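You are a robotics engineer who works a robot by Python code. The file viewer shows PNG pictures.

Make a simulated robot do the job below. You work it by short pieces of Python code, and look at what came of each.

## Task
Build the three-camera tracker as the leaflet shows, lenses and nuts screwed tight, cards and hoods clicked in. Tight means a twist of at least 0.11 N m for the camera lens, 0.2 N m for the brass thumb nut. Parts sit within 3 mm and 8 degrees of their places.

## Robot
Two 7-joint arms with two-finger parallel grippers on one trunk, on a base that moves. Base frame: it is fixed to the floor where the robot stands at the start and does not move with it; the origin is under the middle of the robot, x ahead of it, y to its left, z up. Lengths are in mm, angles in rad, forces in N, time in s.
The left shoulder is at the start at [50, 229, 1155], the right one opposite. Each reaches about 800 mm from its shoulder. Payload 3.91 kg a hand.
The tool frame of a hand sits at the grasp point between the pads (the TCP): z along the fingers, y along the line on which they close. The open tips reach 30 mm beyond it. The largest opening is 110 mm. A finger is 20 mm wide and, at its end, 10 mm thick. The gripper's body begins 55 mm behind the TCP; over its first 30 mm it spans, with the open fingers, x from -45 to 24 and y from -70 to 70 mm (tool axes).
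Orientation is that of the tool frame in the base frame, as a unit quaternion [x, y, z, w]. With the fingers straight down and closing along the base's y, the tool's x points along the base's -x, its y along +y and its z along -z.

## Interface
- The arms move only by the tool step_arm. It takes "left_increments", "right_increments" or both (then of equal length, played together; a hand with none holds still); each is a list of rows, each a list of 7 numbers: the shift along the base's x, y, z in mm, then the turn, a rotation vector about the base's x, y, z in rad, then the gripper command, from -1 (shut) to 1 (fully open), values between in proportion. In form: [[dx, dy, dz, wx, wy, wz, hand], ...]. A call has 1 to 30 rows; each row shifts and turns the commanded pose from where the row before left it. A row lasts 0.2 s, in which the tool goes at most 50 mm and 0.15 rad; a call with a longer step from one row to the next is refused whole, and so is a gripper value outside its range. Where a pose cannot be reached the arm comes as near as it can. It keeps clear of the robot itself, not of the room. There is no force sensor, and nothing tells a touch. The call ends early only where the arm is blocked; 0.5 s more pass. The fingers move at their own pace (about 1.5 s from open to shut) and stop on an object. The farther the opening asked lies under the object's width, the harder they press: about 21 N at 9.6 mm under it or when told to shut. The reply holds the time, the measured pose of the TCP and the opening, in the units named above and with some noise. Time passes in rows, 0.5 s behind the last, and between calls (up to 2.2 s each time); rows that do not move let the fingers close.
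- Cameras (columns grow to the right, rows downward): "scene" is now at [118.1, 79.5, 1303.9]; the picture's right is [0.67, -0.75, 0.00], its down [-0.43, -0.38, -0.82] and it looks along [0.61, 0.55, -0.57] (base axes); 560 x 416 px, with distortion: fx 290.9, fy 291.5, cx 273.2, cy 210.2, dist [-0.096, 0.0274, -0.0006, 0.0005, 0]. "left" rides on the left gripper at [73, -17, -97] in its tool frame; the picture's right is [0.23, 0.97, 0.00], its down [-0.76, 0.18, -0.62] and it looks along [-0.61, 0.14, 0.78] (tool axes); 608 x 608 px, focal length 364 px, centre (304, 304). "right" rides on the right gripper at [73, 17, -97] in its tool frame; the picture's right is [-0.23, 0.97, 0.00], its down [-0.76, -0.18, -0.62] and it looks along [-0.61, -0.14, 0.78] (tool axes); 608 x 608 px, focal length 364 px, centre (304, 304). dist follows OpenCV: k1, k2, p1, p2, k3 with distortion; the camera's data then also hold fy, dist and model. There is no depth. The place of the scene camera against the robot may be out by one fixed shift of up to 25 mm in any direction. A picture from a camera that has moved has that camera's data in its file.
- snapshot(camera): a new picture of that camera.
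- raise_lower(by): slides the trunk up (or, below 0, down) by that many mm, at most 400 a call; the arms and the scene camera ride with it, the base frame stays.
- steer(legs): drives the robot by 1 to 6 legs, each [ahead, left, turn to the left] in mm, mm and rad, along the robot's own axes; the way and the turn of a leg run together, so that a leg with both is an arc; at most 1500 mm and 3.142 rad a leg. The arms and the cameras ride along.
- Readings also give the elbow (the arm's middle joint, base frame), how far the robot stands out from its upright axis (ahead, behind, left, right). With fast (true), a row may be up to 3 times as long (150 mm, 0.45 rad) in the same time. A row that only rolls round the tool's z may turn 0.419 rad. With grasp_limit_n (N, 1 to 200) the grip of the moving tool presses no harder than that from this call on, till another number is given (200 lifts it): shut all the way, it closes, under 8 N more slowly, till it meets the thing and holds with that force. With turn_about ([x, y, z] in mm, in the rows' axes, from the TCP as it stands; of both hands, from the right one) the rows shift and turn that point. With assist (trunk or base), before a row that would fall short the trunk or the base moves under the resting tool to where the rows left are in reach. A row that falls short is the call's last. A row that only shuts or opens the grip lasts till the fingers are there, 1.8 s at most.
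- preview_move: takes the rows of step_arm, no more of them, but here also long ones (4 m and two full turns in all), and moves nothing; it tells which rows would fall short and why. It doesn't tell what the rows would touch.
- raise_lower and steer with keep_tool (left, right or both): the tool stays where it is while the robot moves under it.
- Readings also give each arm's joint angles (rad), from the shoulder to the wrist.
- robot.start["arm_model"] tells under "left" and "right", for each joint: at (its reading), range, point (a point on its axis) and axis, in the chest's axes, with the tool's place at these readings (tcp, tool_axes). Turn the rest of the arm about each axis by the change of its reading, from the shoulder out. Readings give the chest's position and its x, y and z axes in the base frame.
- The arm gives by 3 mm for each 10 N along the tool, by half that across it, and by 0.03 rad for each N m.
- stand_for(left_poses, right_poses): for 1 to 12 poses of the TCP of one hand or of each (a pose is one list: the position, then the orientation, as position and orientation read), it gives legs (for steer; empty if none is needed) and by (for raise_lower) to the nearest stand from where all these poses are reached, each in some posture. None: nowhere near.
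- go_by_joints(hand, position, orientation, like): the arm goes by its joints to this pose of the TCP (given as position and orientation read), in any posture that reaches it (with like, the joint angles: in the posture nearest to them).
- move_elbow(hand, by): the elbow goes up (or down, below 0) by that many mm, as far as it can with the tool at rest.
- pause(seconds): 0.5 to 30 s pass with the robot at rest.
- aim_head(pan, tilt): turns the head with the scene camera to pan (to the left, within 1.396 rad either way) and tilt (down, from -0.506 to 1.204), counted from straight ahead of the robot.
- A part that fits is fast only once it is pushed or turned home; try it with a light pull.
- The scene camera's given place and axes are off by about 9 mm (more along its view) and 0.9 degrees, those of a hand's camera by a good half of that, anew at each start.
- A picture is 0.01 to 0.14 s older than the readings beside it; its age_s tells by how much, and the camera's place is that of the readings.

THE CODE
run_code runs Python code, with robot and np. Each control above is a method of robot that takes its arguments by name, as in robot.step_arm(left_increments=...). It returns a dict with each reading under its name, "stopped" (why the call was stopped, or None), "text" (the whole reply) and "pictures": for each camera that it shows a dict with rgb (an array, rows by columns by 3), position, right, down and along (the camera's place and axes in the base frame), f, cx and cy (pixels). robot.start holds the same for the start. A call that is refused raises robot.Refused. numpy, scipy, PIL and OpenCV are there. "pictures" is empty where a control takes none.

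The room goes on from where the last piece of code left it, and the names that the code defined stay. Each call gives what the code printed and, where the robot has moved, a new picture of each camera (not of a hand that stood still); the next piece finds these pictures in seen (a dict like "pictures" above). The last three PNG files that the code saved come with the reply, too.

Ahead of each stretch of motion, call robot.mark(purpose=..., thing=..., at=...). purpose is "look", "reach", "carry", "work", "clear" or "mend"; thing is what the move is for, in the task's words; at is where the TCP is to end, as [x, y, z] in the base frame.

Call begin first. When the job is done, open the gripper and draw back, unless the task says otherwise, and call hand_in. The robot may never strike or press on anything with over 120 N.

Request:
begin()

```text
The code runs in /workdir/runs/start0.
clock: 0.0
left_position: [344.7, 366.5, 1082.3]
left_orientation: [0.0, 1.0, 0.0, 0.001]
left_gripper_width: 110.1
left_joint angles: [-0.18, 1.899, 0.398, 2.07, 1.953, -1.592, 0.599]
left_elbow: [86.8, 520.4, 1254.3]
right_position: [413.0, 55.1, 1117.6]
right_orientation: [0.0, 1.0, 0.0, -0.001]
right_gripper_width: 109.8
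right_joint angles: [1.71, 0.037, -1.244, 1.436, 1.672, -1.915, 1.442]
right_elbow: [356.6, -219.8, 1207.0]
trunk travel left (down, up): [-375.0, 128.0]
robot x, y, heading: [2.1, -0.8, -0.0]
stands out: [458.0, 295.0, 591.0, 295.0]
chest position: [0.3, -0.0, 1155.0]
chest axes: [[1.0, 0.0, 0.0], [0.0, 1.0, 0.0], [0.0, 0.0, 1.0]]
head pan, tilt: [0.73, 0.607]
at 0 s; pictures: scene, right, left
```

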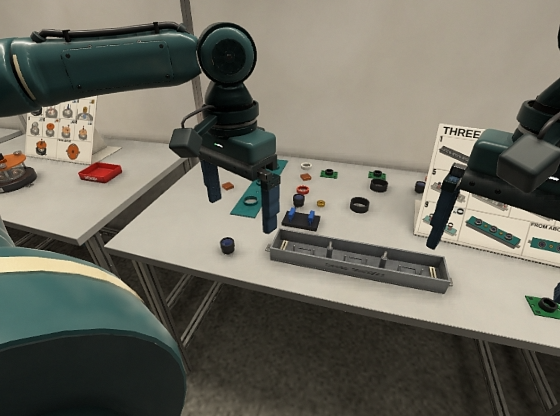

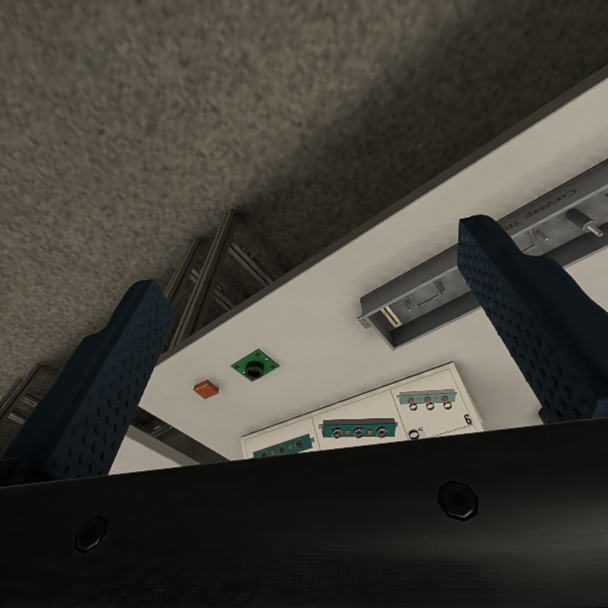

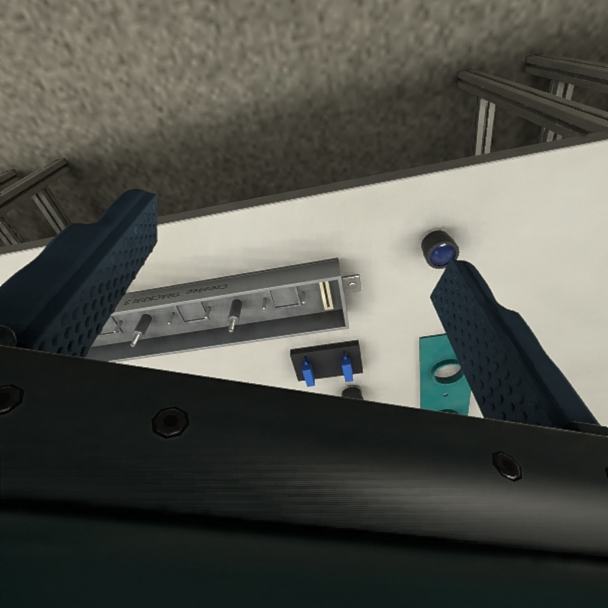

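```python
import cv2, os, json
from PIL import Image
print(robot.start.keys())
for k,v in robot.start.items():
    if k not in('pictures','text'): print(k, v)
for c,p in robot.start['pictures'].items():
    print(c, {k:(v if k!='rgb' else v.shape) for k,v in p.items()})
def save(img,name,scale=1,box=None):
    if box is not None:
        img=img[box[1]:box[3],box[0]:box[2]]
    if scale!=1:
        img=cv2.resize(img,None,fx=scale,fy=scale,interpolation=cv2.INTER_CUBIC)
    Image.fromarray(img).save(name)
P=robot.start['pictures']
save(P['scene']['rgb'],'a.png',3,(160,100,560,340))
print([m for m in dir(robot) if not m.startswith('_')])
```

```text
dict_keys(['stopped', 'text', 'clock', 'left_position', 'left_orientation', 'left_gripper_width', 'left_joint angles', 'left_elbow', 'right_position', 'right_orientation', 'right_gripper_width', 'right_joint angles', 'right_elbow', 'trunk travel left (down, up)', 'robot x, y, heading', 'stands out', 'chest position', 'chest axes', 'head pan, tilt', 'pictures', 'arm_model'])
stopped None
clock 0.0
left_position [344.7, 366.5, 1082.3]
left_orientation [0.0, 1.0, 0.0, 0.001]
left_gripper_width 110.1
left_joint angles [-0.18, 1.899, 0.398, 2.07, 1.953, -1.592, 0.599]
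left_elbow [86.8, 520.4, 1254.3]
right_position [413.0, 55.1, 1117.6]
right_orientation [0.0, 1.0, 0.0, -0.001]
right_gripper_width 109.8
right_joint angles [1.71, 0.037, -1.244, 1.436, 1.672, -1.915, 1.442]
right_elbow [356.6, -219.8, 1207.0]
trunk travel left (down, up) [-375.0, 128.0]
robot x, y, heading [2.1, -0.8, -0.0]
stands out [458.0, 295.0, 591.0, 295.0]
chest position [0.3, -0.0, 1155.0]
chest axes [[1.0, 0.0, 0.0], [0.0, 1.0, 0.0], [0.0, 0.0, 1.0]]
head pan, tilt [0.73, 0.607]
arm_model {'left': {'at': [-0.17925, 1.89874, 0.39811, 2.06944, 1.95233, -1.59174, 0.5983], 'range': [[-1.15192, 2.96706], [-0.40143, 2.56563], [-2.56563, 2.56563], [0.03491, 2.51327], [-2.86234, 2.86234], [-2.00713, 2.00713], [-3.00197, 3.00197]], 'point': [[50.0, 164.6, 0.0], [50.0, 229.0, 0.0], [55.3, 317.0, 29.5], [87.3, 520.0, 102.2], [176.9, 481.4, 111.7], [345.5, 366.7, 116.0], [345.6, 366.7, 61.0]], 'axis': [[0.0, -1.0, 0.0], [0.984, 0.0, -0.1783], [-0.0574, -0.9467, -0.317], [0.2258, 0.297, -0.9278], [-0.8266, 0.5624, -0.0211], [-0.5625, -0.8268, -0.0002], [-0.0003, -0.0001, 1.0]], 'slides': [False, False, False, False, False, False, False], 'tcp': [345.6, 366.7, -74.0], 'tool_axes': [[-1.0, -0.0008, -0.0003], [-0.0008, 1.0, 0.0001], [0.0003, 0.0001, -1.0]]}, 'right': {'at': [1.71042, 0.03665, -1.24494, 1.43693, 1.67185, -1.91515, 1.44077], 'range': [[-1.15192, 2.96706], [-0.40143, 2.56563], [-2.56563, 2.56563], [0.03491, 2.51327], [-2.86234, 2.86234], [-2.00713, 2.00713], [-3.00197, 3.00197]], 'point': [[50.0, -164.6, 0.0], [50.0, -229.0, 0.0], [142.0, -232.4, 12.9], [356.6, -221.4, 49.6], [387.9, -135.1, 83.9], [412.8, 55.3, 152.7], [412.8, 55.3, 97.7]], 'axis': [[0.0, -1.0, 0.0], [0.1392, 0.0, -0.9903], [0.9896, -0.0367, 0.1391], [-0.1435, -0.3199, 0.9365], [0.1221, 0.9334,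 0.3375], [0.9916, -0.1297, 0.0], [0.0, 0.0, -1.0]], 'slides': [False, False, False, False, False, False, False], 'tcp': [412.8, 55.3, -37.3], 'tool_axes': [[-1.0, 0.0, 0.0], [0.0, 1.0, 0.0], [0.0, 0.0, -1.0]]}}
scene {'position': array([ 118.1,   79.5, 1303.9]), 'right': array([ 0.6668, -0.7452,  0.    ]), 'down': array([-0.4255, -0.3807, -0.821 ]), 'along': array([ 0.6118,  0.5474, -0.571 ]), 'f': 290.9, 'cx': 273.2, 'cy': 210.2, 'fy': 291.5, 'dist': array([-0.096 ,  0.0274, -0.0006,  0.0005,  0.    ]), 'model': 'radial', 'age_s': 0.028, 'rgb': (416, 560, 3)}
right {'position': array([ 341.7,   71.9, 1214.8]), 'right': array([ 2.289e-01,  9.734e-01, -5.000e-04]), 'down': array([ 0.7624, -0.1791,  0.6218]), 'along': array([ 0.6052, -0.1426, -0.7832]), 'f': 364.0, 'cx': 304.0, 'cy': 304.0, 'age_s': 0.05, 'rgb': (608, 608, 3)}
left {'position': array([ 273.2,  350.4, 1178.9]), 'right': array([-2.282e-01,  9.737e-01,  7.000e-04]), 'down': array([0.7622, 0.1781, 0.6224]), 'along': array([ 0.6059,  0.1425, -0.7827]), 'f': 364.0, 'cx': 304.0, 'cy': 304.0, 'age_s': 0.04, 'rgb': (608, 608, 3)}
['Refused', 'start']
at 0 s; pictures: a.png
```

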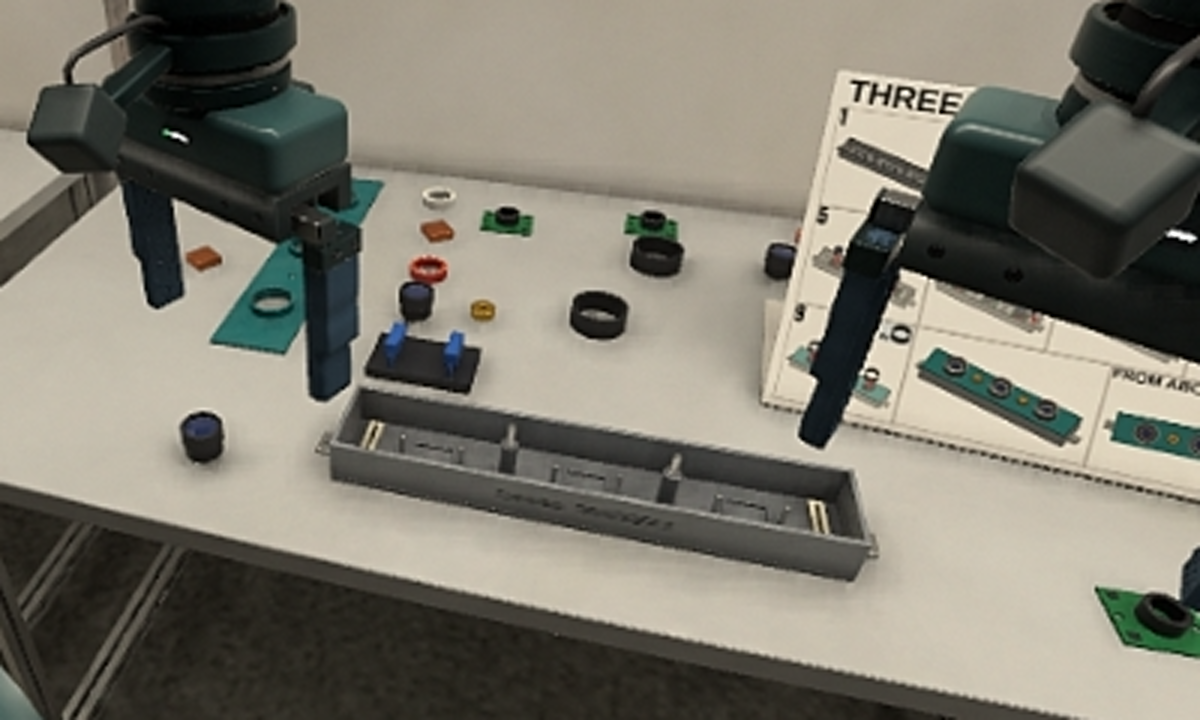

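```python
from scipy.spatial.transform import Rotation as Rot
from scipy.optimize import least_squares
np.set_printoptions(precision=2,suppress=True,linewidth=160)
def Kof(p):
    return np.array([[p['f'],0,p['cx']],[0,p.get('fy',p['f']),p['cy']],[0,0,1.]])
def Rof(p):
    M=np.array([p['right'],p['down'],p['along']]).T
    U,S,Vt=np.linalg.svd(M); return U@Vt
def ray(p,uv):
    uv=np.array(uv,float)
    if 'dist' in p:
        n=cv2.undistortPoints(uv.reshape(1,1,2),Kof(p),np.array(p['dist'],float)).ravel()
    else:
        n=np.array([(uv[0]-p['cx'])/p['f'],(uv[1]-p['cy'])/p['f']])
    d=Rof(p)@np.array([n[0],n[1],1.]); return np.array(p['position'],float),d/np.linalg.norm(d)
def proj(p,X):
    X=np.array(X,float).reshape(-1,3)
    c=(X-np.array(p['position']))@Rof(p)
    d=np.array(p['dist'],float) if 'dist' in p else np.zeros(5)
    uv,_=cv2.projectPoints(c,np.zeros(3),np.zeros(3),Kof(p),d)
    return uv.reshape(-1,2)
def onz(p,uv,z):
    o,d=ray(p,uv); return o+d*(z-o[2])/d[2]
def tri(obs):
    A=np.zeros((3,3));b=np.zeros(3)
    for p,uv in obs:
        o,d=ray(p,uv);M=np.eye(3)-np.outer(d,d);A+=M;b+=M@o
    X=np.linalg.solve(A,b)
    return X,[np.round(proj(p,X)[0]-np.array(uv),1) for p,uv in obs]
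S,L,R=P['scene'],P['left'],P['right']
print(tri([(S,(227,243)),(L,(442,254))]))
print(tri([(S,(268,248)),(L,(352,283))]))
print(tri([(S,(540,305)),(R,(255,368))]))
print(tri([(S,(450,282)),(R,(364,321))]))
save(L['rgb'][::-1,::-1],'b.png',2,(0,130,608,450))
save(R['rgb'][::-1,::-1],'c.png',2,(0,100,608,450))
```

```text
(array([467.24, 567.39, 787.05]), [array([-2.6,  0.9]), array([-4.7,  4.1])])
(array([539.4 , 478.57, 774.83]), [array([-0.9,  0.8]), array([-1.2,  2.1])])
(array([ 763.51, -107.95,  811.34]), [array([ 1.6, -0.2]), array([ 1.2, -1.2])])
(array([706.9 ,  71.55, 807.28]), [array([-2.2, -1.6]), array([-3.8, -0.1])])
at 0 s; pictures: b.png, c.png
```

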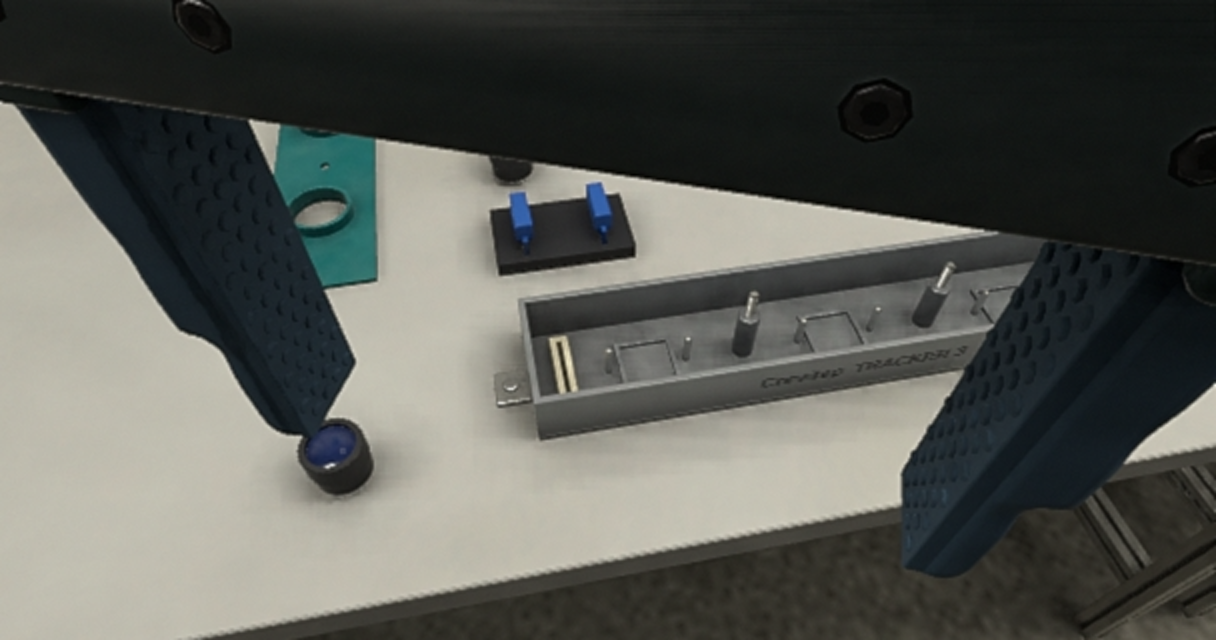

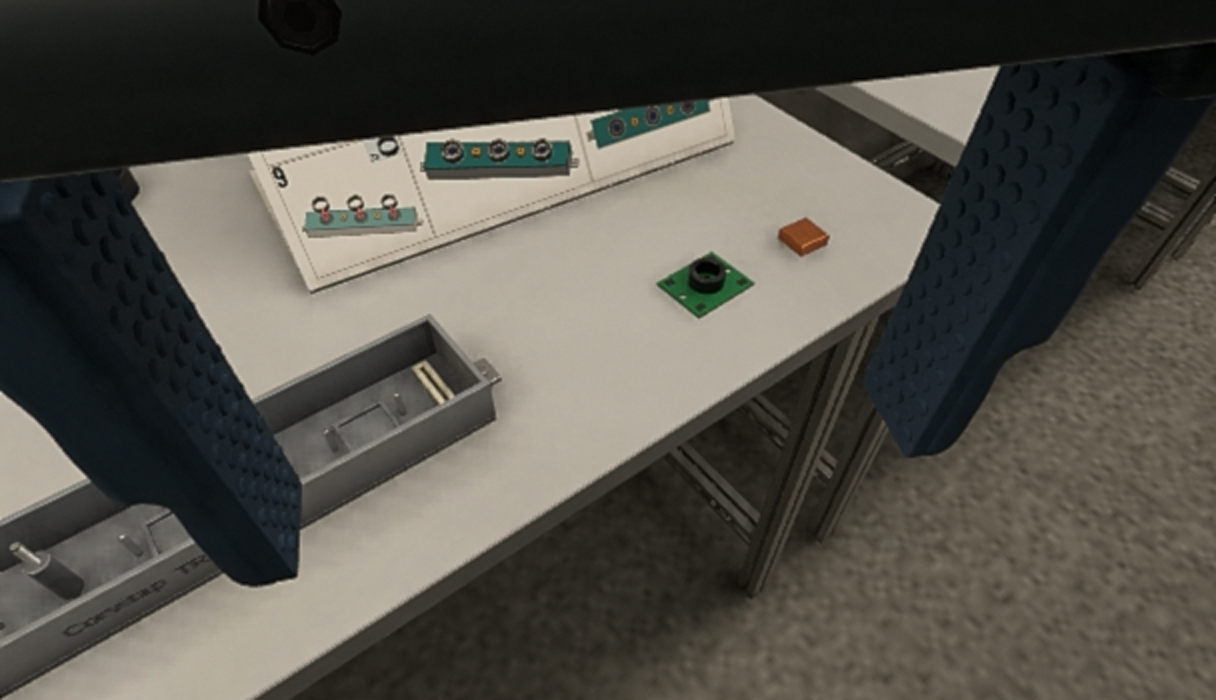

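```python
z0=780
for n,uv in dict(edgeL=(106,246),edge1=(200,271),edge2=(400,316),edge3=(556,348),backL=(200,145),backM=(420,171),
  hFL=(271,259),hFR=(445,293),leafL=(414,235),leafR=(559,266),lens=(227,250),cover0=(231,214),cover1=(255,217),cover2=(287,161),
  org=(228,187),org2=(306,178),white=(306,166),red=(303,191),lens2=(299,204),nut=(321,204),pcb1=(329,175),pcb2=(377,176),hood1=(379,188),hood2=(360,208),lens3=(420,190),cardh=(301,222),pcb3=(546,308)).items():
    print(n,onz(S,uv,z0))
for n,uv in dict(e1=(160,216),e2=(607,132),e3=(0,246),hFL=(338,259),lens=(438,244)).items(): print('L',n,onz(L,uv,z0))
for n,uv in dict(e1=(607,82),e2=(170,350),hFR=(361,299),leafL=(452,363),leafR=(241,437),pcb=(255,364),org=(206,389),cR=(139,406)).items(): print('R',n,onz(R,uv,z0))
```

```text
edgeL [243.35 810.13 780.  ]
edge1 [366.24 541.88 780.  ]
edge2 [566.69 121.46 780.  ]
edge3 [ 696.49 -150.05  780.  ]
backL [ 849.88 1198.34  780.  ]
backM [1279.62  324.8   780.  ]
hFL [513.74 441.04 780.  ]
hFR [694.57  64.91 780.  ]
leafL [855.75 198.13 780.  ]
leafR [ 987.75 -147.85  780.  ]
lens [460.71 550.15 780.  ]
cover0 [576.78 665.63 780.  ]
cover1 [615.37 599.01 780.  ]
cover2 [985.74 778.46 780.  ]
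org [679.72 798.79 780.  ]
org2 [919.32 630.97 780.  ]
white [1001.13  691.4   780.  ]
red [836.03 582.38 780.  ]
lens2 [761.77 542.72 780.  ]
nut [809.75 489.16 780.  ]
pcb1 [998.17 579.62 780.  ]
pcb2 [1117.62  437.26  780.  ]
hood1 [1036.61  391.45  780.  ]
hood2 [874.67 382.04 780.  ]
lens3 [1125.78  272.95  780.  ]
cardh [688.91 478.95 780.  ]
pcb3 [ 800.62 -128.4   780.  ]
L e1 [491.94 228.3  780.  ]
L e2 [293.89 672.43 780.  ]
L e3 [578.3   34.43 780.  ]
L hFL [500.75 448.52 780.  ]
L lens [451.8  562.95 780.  ]
R e1 [465.38 362.39 780.  ]
R e2 [ 722.7 -251.3  780. ]
R hFR [687.97  78.62 780.  ]
R leafL [865.24 214.66 780.  ]
R leafR [1001.95 -222.62  780.  ]
R pcb [ 788.91 -121.8   780.  ]
R org [ 833.58 -232.49  780.  ]
R cR [ 852.44 -380.99  780.  ]
at 0 s; pictures: none, as the robot has not moved
```

```python
def Rdown(yaw=0,tilt=0):
    # fingers down; yaw about base z; tilt: fingertips lean forward (along the yawed +x)
    return Rot.from_euler('z',yaw)*Rot.from_euler('y',-tilt)*Rot.from_quat([0,1,0,0])
h=0.44
print(Rdown(0,0.5).as_matrix())
for nm,p in dict(house=(600,260,830),pcb1=(980,570,810),pcb2=(1100,430,810),lens3=(1100,270,810),hood1=(1020,390,810)).items():
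  for tl in (0,0.5):
    for hand in ('left','right'):
        try:
            r=robot.stand_for(**{hand+'_poses':[list(p)+list(Rdown(h,tl).as_quat())]})
            print(nm,tl,hand,{k:v for k,v in r.items() if k in('legs','by')} or r['text'])
        except robot.Refused as e: print(nm,tl,hand,'ref',e)
print(r)
```

```text
[[-0.88  0.    0.48]
 [ 0.    1.    0.  ]
 [-0.48  0.   -0.88]]
house 0 left {'legs': [[75.0, 0.0, 0.0]], 'by': -100.0}
house 0 right {'legs': [[225.0, 150.0, 0.0]], 'by': 0.0}
house 0.5 left {'legs': [], 'by': 0.0}
house 0.5 right {'legs': [[150.0, 150.0, 0.0]], 'by': 0.0}
pcb1 0 left {'legs': [[300.0, 150.0, 0.0], [0.0, 0.0, -0.524]], 'by': -100.0}
pcb1 0 right {'legs': [[1200.0, 1200.0, 0.0]], 'by': -100.0}
pcb1 0.5 left {'legs': [[300.0, 150.0, 0.0], [0.0, 0.0, -0.524]], 'by': -100.0}
pcb1 0.5 right {'legs': [[225.0, 300.0, 0.0], [0.0, 0.0, 1.571]], 'by': -100.0}
pcb2 0 left {'legs': None, 'by': None}
pcb2 0 right {'legs': [[1200.0, 1200.0, 0.0], [0.0, 0.0, -0.262]], 'by': -100.0}
pcb2 0.5 left {'legs': [[300.0, 150.0, 0.0], [0.0, 0.0, -1.047]], 'by': -200.0}
pcb2 0.5 right {'legs': [[300.0, 150.0, 0.0], [0.0, 0.0, 1.571]], 'by': -200.0}
lens3 0 left {'legs': [[375.0, 0.0, 0.0], [0.0, 0.0, -1.047]], 'by': -100.0}
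lens3 0 right {'legs': [[375.0, 0.0, 0.0], [0.0, 0.0, 1.571]], 'by': -300.0}
lens3 0.5 left {'legs': [[450.0, -150.0, 0.0], [0.0, 0.0, -0.262]], 'by': -200.0}
lens3 0.5 right {'legs': [[300.0, 150.0, 0.0], [0.0, 0.0, 1.571]], 'by': -200.0}
hood1 0 left {'legs': [[300.0, 150.0, 0.0], [0.0, 0.0, -1.047]], 'by': -100.0}
hood1 0 right {'legs': [[300.0, 150.0, 0.0], [0.0, 0.0, 1.571]], 'by': -100.0}
hood1 0.5 left {'legs': [[375.0, 0.0, 0.0], [0.0, 0.0, -0.262]], 'by': -100.0}
hood1 0.5 right {'legs': [[300.0, 150.0, 0.0], [0.0, 0.0, 1.047]], 'by': -200.0}
{'stopped': None, 'text': 'legs: [[300.0, 150.0, 0.0], [0.0, 0.0, 1.047]]\nby: -200.0', 'legs': [[300.0, 150.0, 0.0], [0.0, 0.0, 1.047]], 'by': -200.0, 'pictures': {}}
at 0 s; pictures: scene
```

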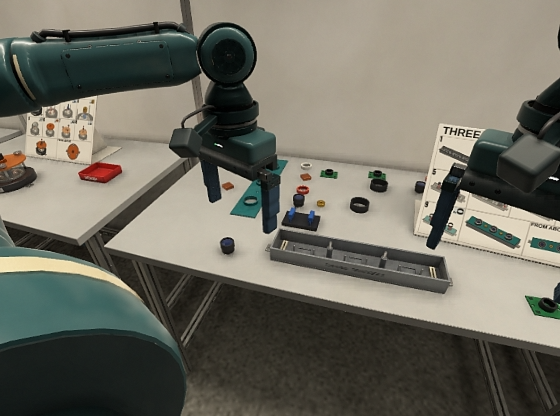

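```python
from scipy.spatial.transform import Slerp
ST={'r':robot.start}
CMD={}
GR={'left':1.0,'right':1.0}
def meas(hand,r=None):
    r=r or ST['r']
    return np.array(r[hand+'_position'],float),Rot.from_quat(r[hand+'_orientation'])
for hnd in ('left','right'): CMD[hnd]=meas(hnd)
def g_of(w): return float(np.clip(w/55.-1,-1,1))
def path_rows(p0,R0,g0,wps,v=45.,w=0.14,ease=True):
    """wps: list of (pos,Rot,grip or None). Straight legs with rounded corners, eased ends."""
    Ps=[np.array(p0,float)];Rs=[R0];Gs=[g0]
    for wp in wps:
        Ps.append(np.array(wp[0],float) if wp[0] is not None else Ps[-1]);Rs.append(wp[1] if wp[1] is not None else Rs[-1])
        Gs.append(wp[2] if len(wp)>2 and wp[2] is not None else Gs[-1])
    rows=[];pp,RR=Ps[0],Rs[0]
    for i in range(len(wps)):
        vi=wps[i][3] if len(wps[i])>3 else v
        d=np.linalg.norm(Ps[i+1]-Ps[i]);rv=(Rs[i+1]*Rs[i].inv()).as_rotvec();a=np.linalg.norm(rv)
        need=max(d/vi,a/w,1e-6)
        wts=np.ones(int(np.ceil(need-1e-9)) or 1)
        if ease and need>2:
            pre=[0.5] if i==0 else []; post=[0.6,0.3] if i==len(wps)-1 else []
            m=max(int(np.ceil(need-sum(pre)-sum(post))),1)
            wts=np.array(pre+[1.]*m+post)
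        s=np.cumsum(wts)/wts.sum()
        for si in s:
            pn=Ps[i]+(Ps[i+1]-Ps[i])*si;Rn=Rot.from_rotvec(rv*si)*Rs[i]
            rows.append([*(pn-pp),*(Rn*RR.inv()).as_rotvec(),Gs[i+1]])
            pp,RR=pn,Rn
    return [[float(x) for x in r] for r in rows],Ps[-1],Rs[-1],Gs[-1]
def show(r,hands=('left','right')):
    s='t=%.1f stop=%s'%(r['clock'],r['stopped'])
    for hd in hands:
        p,Rm=meas(hd,r)
        s+='\n %s p=%s err=%s rot_err=%s w=%.1f q=%s'%(hd,p,p-CMD[hd][0],np.round((Rm*CMD[hd][1].inv()).as_rotvec(),3).tolist(),r[hd+'_gripper_width'],np.round(r[hd+'_joint angles'],2).tolist())
    print(s,'chest',r['chest position'],'base',r['robot x, y, heading'])
def preview(hand,wps,**kw):
    rows,_,_,_=path_rows(*CMD[hand],GR[hand],wps,**kw)
    if len(rows)>30:
        rows=[];pp,RR=CMD[hand]
        for wp in wps:
            pn=np.array(wp[0],float) if wp[0] is not None else pp;Rn=wp[1] if wp[1] is not None else RR
            rows.append([float(x) for x in [*(pn-pp),*(Rn*RR.inv()).as_rotvec(),GR[hand]]]);pp,RR=pn,Rn
    r=robot.preview_move(**{hand+'_increments':rows});print(len(rows),'rows:',r['text']);return r
MOUNT={'right':(np.array([73,17,-97.]),np.array([[-0.2289,0.9734,0],[-0.7624,-0.1791,-0.6218],[-0.6052,-0.1426,0.7832]]).T),
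       'left':(np.array([73,-17,-97.]),np.array([[0.2289,0.9734,0],[-0.7624,0.1791,-0.6218],[-0.6052,0.1426,0.7832]]).T)}
def lookpose(hand,C,T,row=170):
    C=np.array(C,float);d=np.array(T,float)-C;d/=np.linalg.norm(d)
    r=np.cross([0,0,1.],d);r/=np.linalg.norm(r);dn=np.cross(d,r)   # upside-down picture
    Rc=Rot.from_matrix(np.array([r,dn,d]).T)*Rot.from_euler('x',-np.arctan((304-row)/364.))
    Rt=Rc*Rot.from_matrix(MOUNT[hand][1]).inv()
    return C-Rt.apply(MOUNT[hand][0]),Rt
pl,Rl=lookpose('right',(670,-83,1065),(985,16,930),160)
print(pl,Rl.as_matrix())
preview('right',[(pl,Rl)])
```

```text
[ 786.86  -46.09 1061.99] [[-0.52 -0.43  0.74]
 [-0.4   0.89  0.23]
 [-0.76 -0.18 -0.63]]
11 rows: every row is in reach
at 0 s; pictures: scene
```

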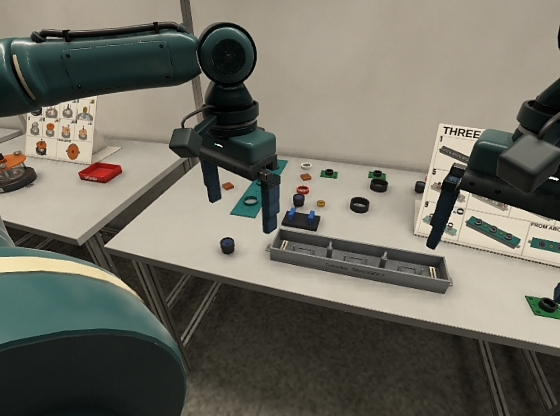

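```python
LOG=[]
def note(r):
    ST['r']=r
    for c,p in r.get('pictures',{}).items():
        p=dict(p); 
        if c!='scene': p['tcp']=meas(c,r); p['cmd']=CMD[c]; p['w']=r[c+'_gripper_width']
        p['cam']=c;p['base']=r.get('robot x, y, heading');p['t']=r.get('clock');p['head']=r.get('head pan, tilt');p['chest']=r.get('chest position')
        LOG.append(p)
    return r
def send(hand,rows,**kw):
    for i in range(0,len(rows),30):
        r=robot.step_arm(**{hand+'_increments':rows[i:i+30]},**kw);ST['r']=r
        if r['stopped']: print('STOPPED',r['stopped'],r['text']);break
    return r
def go(hand,wps,quiet=False,extra=None,**kw):
    rows,p,Rm,g=path_rows(*CMD[hand],GR[hand],wps,**kw)
    r=send(hand,rows,**(extra or {}))
    CMD[hand]=(p,Rm);GR[hand]=g
    if r['stopped']: CMD[hand]=meas(hand,r)
    if not quiet: show(r,(hand,))
    return r
def snap(c,n=1):
    ims=[];pos=[];
    for i in range(n):
        r=robot.snapshot(camera=c);p=r['pictures'][c];ims.append(p['rgb'].astype(np.float32));pos.append(p['position'])
    p=dict(p);p['rgb']=np.clip(np.mean(ims,0)+.5,0,255).astype(np.uint8);p['position']=np.mean(pos,0);p['cam']=c
    rr=ST['r']
    if c!='scene': p['tcp']=meas(c,rr);p['cmd']=CMD[c];p['w']=rr[c+'_gripper_width']
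    p['base']=rr['robot x, y, heading'];p['t']=rr['clock'];p['head']=rr['head pan, tilt'];p['chest']=rr['chest position']
    LOG.append(p);p['id']=len(LOG)-1
    return p
S0=snap('scene',6);L0=snap('left',6);R0=snap('right',6)
print(robot.snapshot(camera='left').keys(), robot.snapshot(camera='left')['text'])
robot.mark(purpose='look',thing='leaflet',at=pl.tolist())
r=go('right',[(pl,Rl)])
print(r['text'])
R1=snap('right',8)
save(R1['rgb'][::-1,::-1],'a.png',2.5,(0,200,608,608))
```

```text
dict_keys(['stopped', 'text', 'taken', 'pictures']) taken
t=4.4 stop=None
 right p=[ 785.9  -48.  1062.3] err=[-0.96 -1.91  0.31] rot_err=[0.0, -0.002, 0.001] w=109.8 q=[1.64, -0.18, -2.06, 0.1, 2.12, -0.7, -0.28] chest [0.4, -0.0, 1155.4] base [2.1, -0.8, -0.0]
clock: 4.4
left_position: [344.8, 366.4, 1082.1]
left_orientation: [0.0, 1.0, 0.0, 0.001]
left_gripper_width: 110.1
left_joint angles: [-0.18, 1.899, 0.398, 2.07, 1.951, -1.59, 0.599]
left_elbow: [86.8, 520.4, 1254.3]
right_position: [785.9, -48.0, 1062.3]
right_orientation: [-0.239, 0.87, 0.016, 0.43]
right_gripper_width: 109.8
right_joint angles: [1.639, -0.185, -2.063, 0.098, 2.121, -0.7, -0.281]
right_elbow: [350.6, -154.9, 1164.2]
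right joints allow a turn about the tool's z of: [0.0, 0.0]
trunk travel left (down, up): [-375.0, 128.0]
robot x, y, heading: [2.1, -0.8, -0.0]
stands out: [841.0, 295.0, 591.0, 295.0]
chest position: [0.4, -0.0, 1155.4]
chest axes: [[1.0, 0.0, -0.0001], [0.0, 1.0, 0.0], [0.0001, 0.0, 1.0]]
head pan, tilt: [0.73, 0.607]
at 4 s; pictures: scene, right, a.png
```

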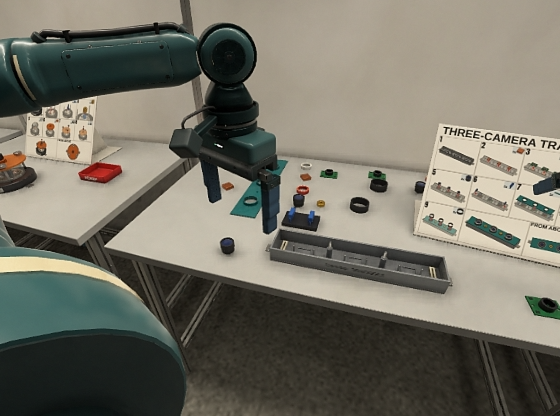

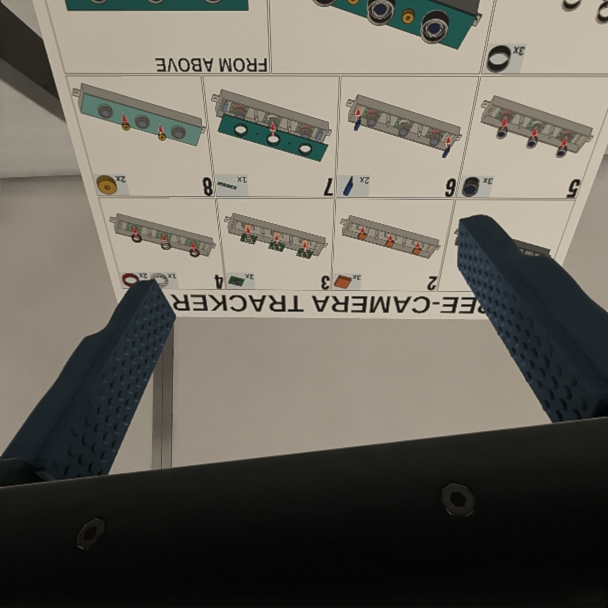

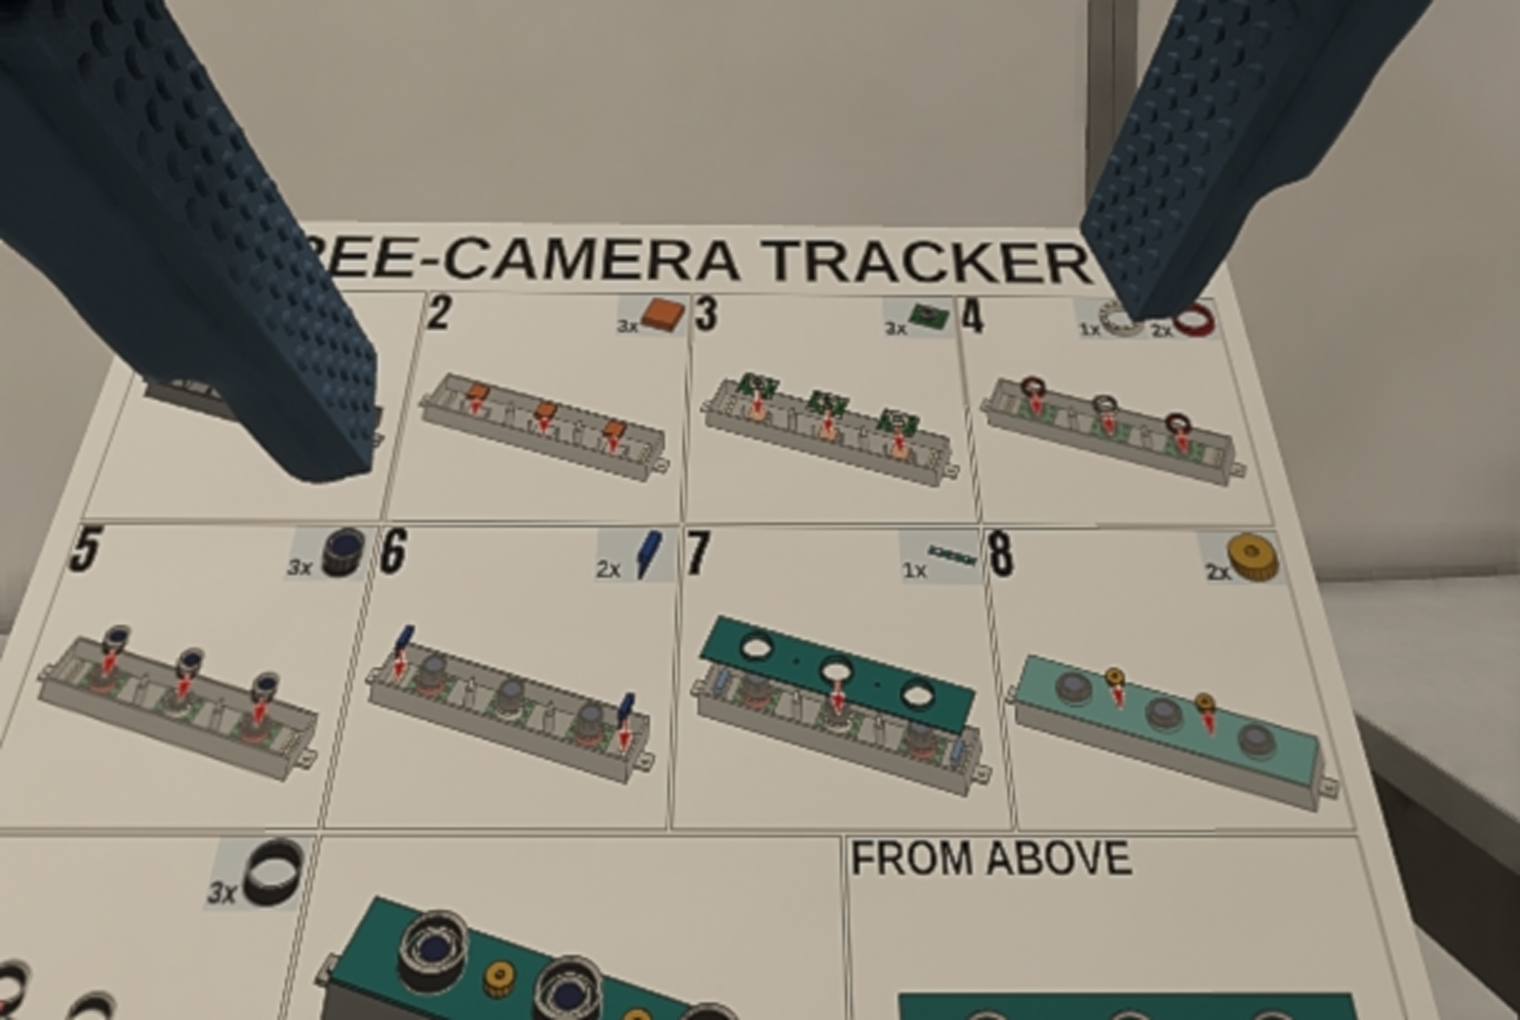

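```python
R1=snap('right',24)
im=R1['rgb'][::-1,::-1]
def enh(img,scale,box,gain=True):
    a=img[box[1]:box[3],box[0]:box[2]].astype(np.float32)
    a=cv2.resize(a,None,fx=scale,fy=scale,interpolation=cv2.INTER_LANCZOS4)
    b=cv2.GaussianBlur(a,(0,0),scale*0.8);a=a+0.8*(a-b)
    if gain: 
        lo,hi=np.percentile(a,0.5),np.percentile(a,99.8);a=(a-lo)/(hi-lo)*255
    return np.clip(a,0,255).astype(np.uint8)
save(enh(im,7,(270,312,510,410)),'a.png')
save(enh(im,6,(10,405,275,535)),'b.png')
save(enh(im,6,(270,405,545,535)),'c.png')
```

```text
at 4 s; pictures: a.png, b.png, c.png
```

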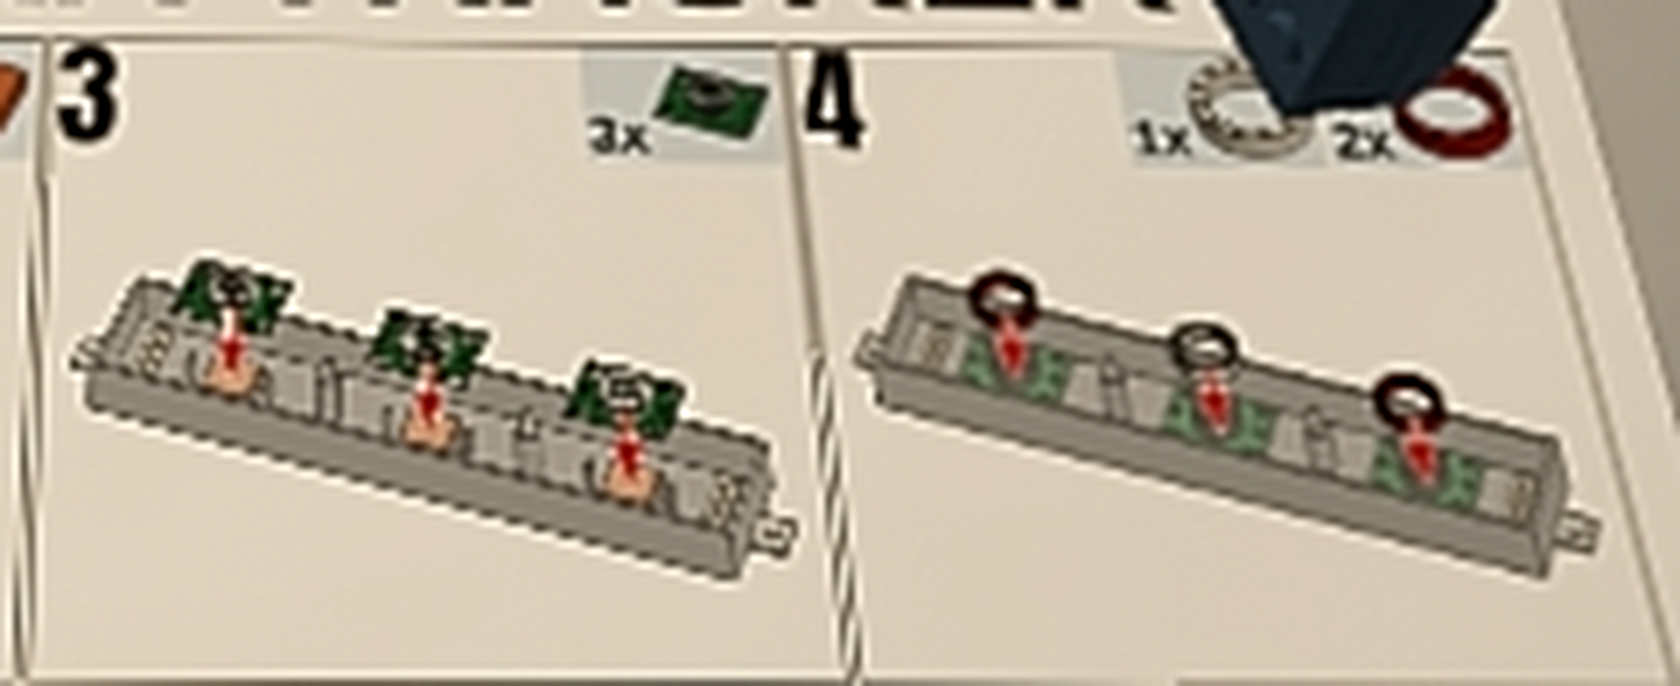

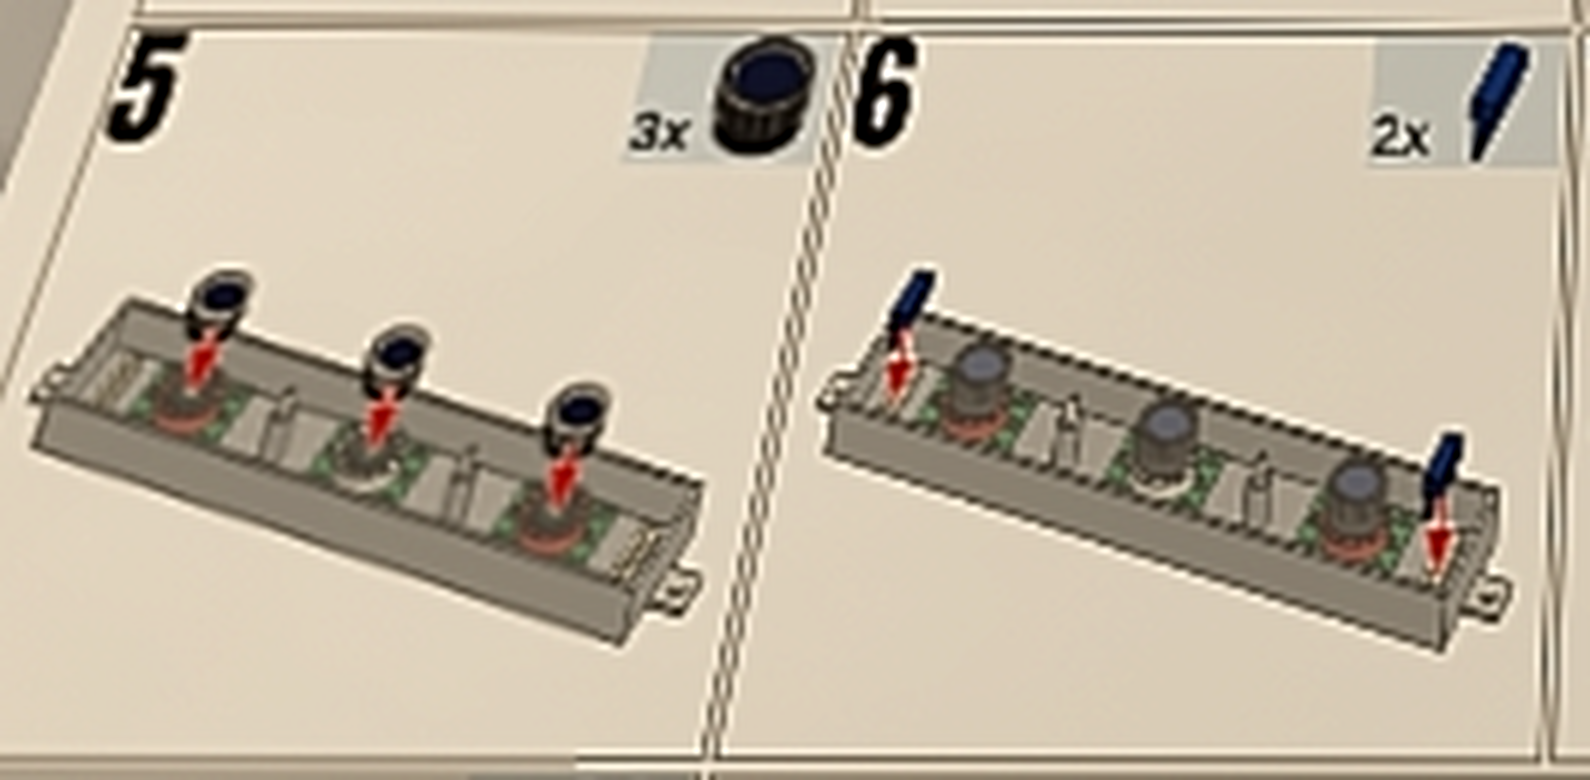

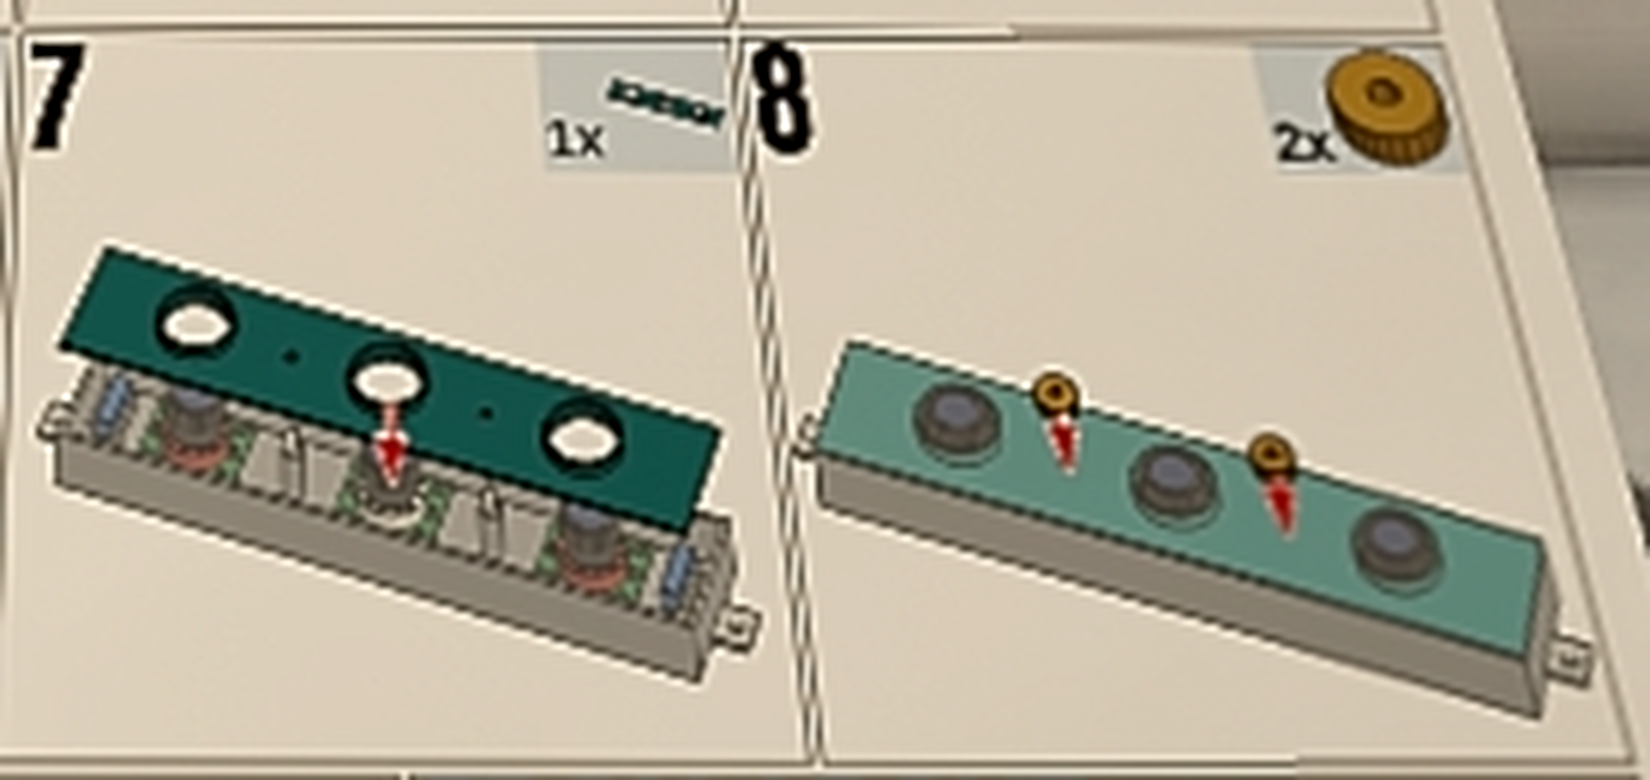

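```python
from PIL import ImageDraw
def crop(p,box,scale,name=None,pts=None,step=None,sharp=True,lines=None,gamma=1.0):
    img=p['rgb'] if isinstance(p,dict) else p
    box=[int(round(b)) for b in box]
    H,W=img.shape[:2];box=[max(box[0],0),max(box[1],0),min(box[2],W),min(box[3],H)]
    a=img[box[1]:box[3],box[0]:box[2]].astype(np.float32)
    a=cv2.resize(a,None,fx=scale,fy=scale,interpolation=cv2.INTER_CUBIC)
    if sharp: a=a+0.6*(a-cv2.GaussianBlur(a,(0,0),scale*0.8))
    a=255*(np.clip(a,0,255)/255)**gamma
    I=Image.fromarray(a.astype(np.uint8));d=ImageDraw.Draw(I)
    f=lambda u,v:((u-box[0]+.5)*scale-.5,(v-box[1]+.5)*scale-.5)
    step=step or (10 if scale>=5 else 20)
    for u in range((box[0]//step+1)*step,box[2],step):
        x,_=f(u,0);d.line([(x,0),(x,7)],fill=(255,255,0));d.text((x+2,7),str(u),fill=(255,0,255))
        for v in range((box[1]//step+1)*step,box[3],step):
            x,y=f(u,v);d.point([(x,y),(x+1,y),(x,y+1),(x+1,y+1)],fill=(255,0,255))
    for v in range((box[1]//step+1)*step,box[3],step):
        _,y=f(0,v);d.line([(0,y),(7,y)],fill=(255,255,0));d.text((9,y-5),str(v),fill=(255,0,255))
    if lines is not None:
        for ln in lines:
            col=(255,0,0)
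            if isinstance(ln,tuple): ln,col=ln
            d.line([f(*q) for q in ln],fill=col,width=1)
    if pts is not None:
        for q in np.array(pts).reshape(-1,2):
            x,y=f(*q);d.line([(x-4,y),(x+4,y)],fill=(255,0,0));d.line([(x,y-4),(x,y+4)],fill=(255,0,0))
    if name: I.save(name)
    return I
S1=snap('scene',16);L0=snap('left',16)
crop(S1,(205,150,465,300),6,'a.png')
crop(L0,(110,215,480,420),4,'b.png')
crop(R0,(180,160,608,450),3.5,'c.png')
```

```text
at 4 s; pictures: a.png, b.png, c.png
```

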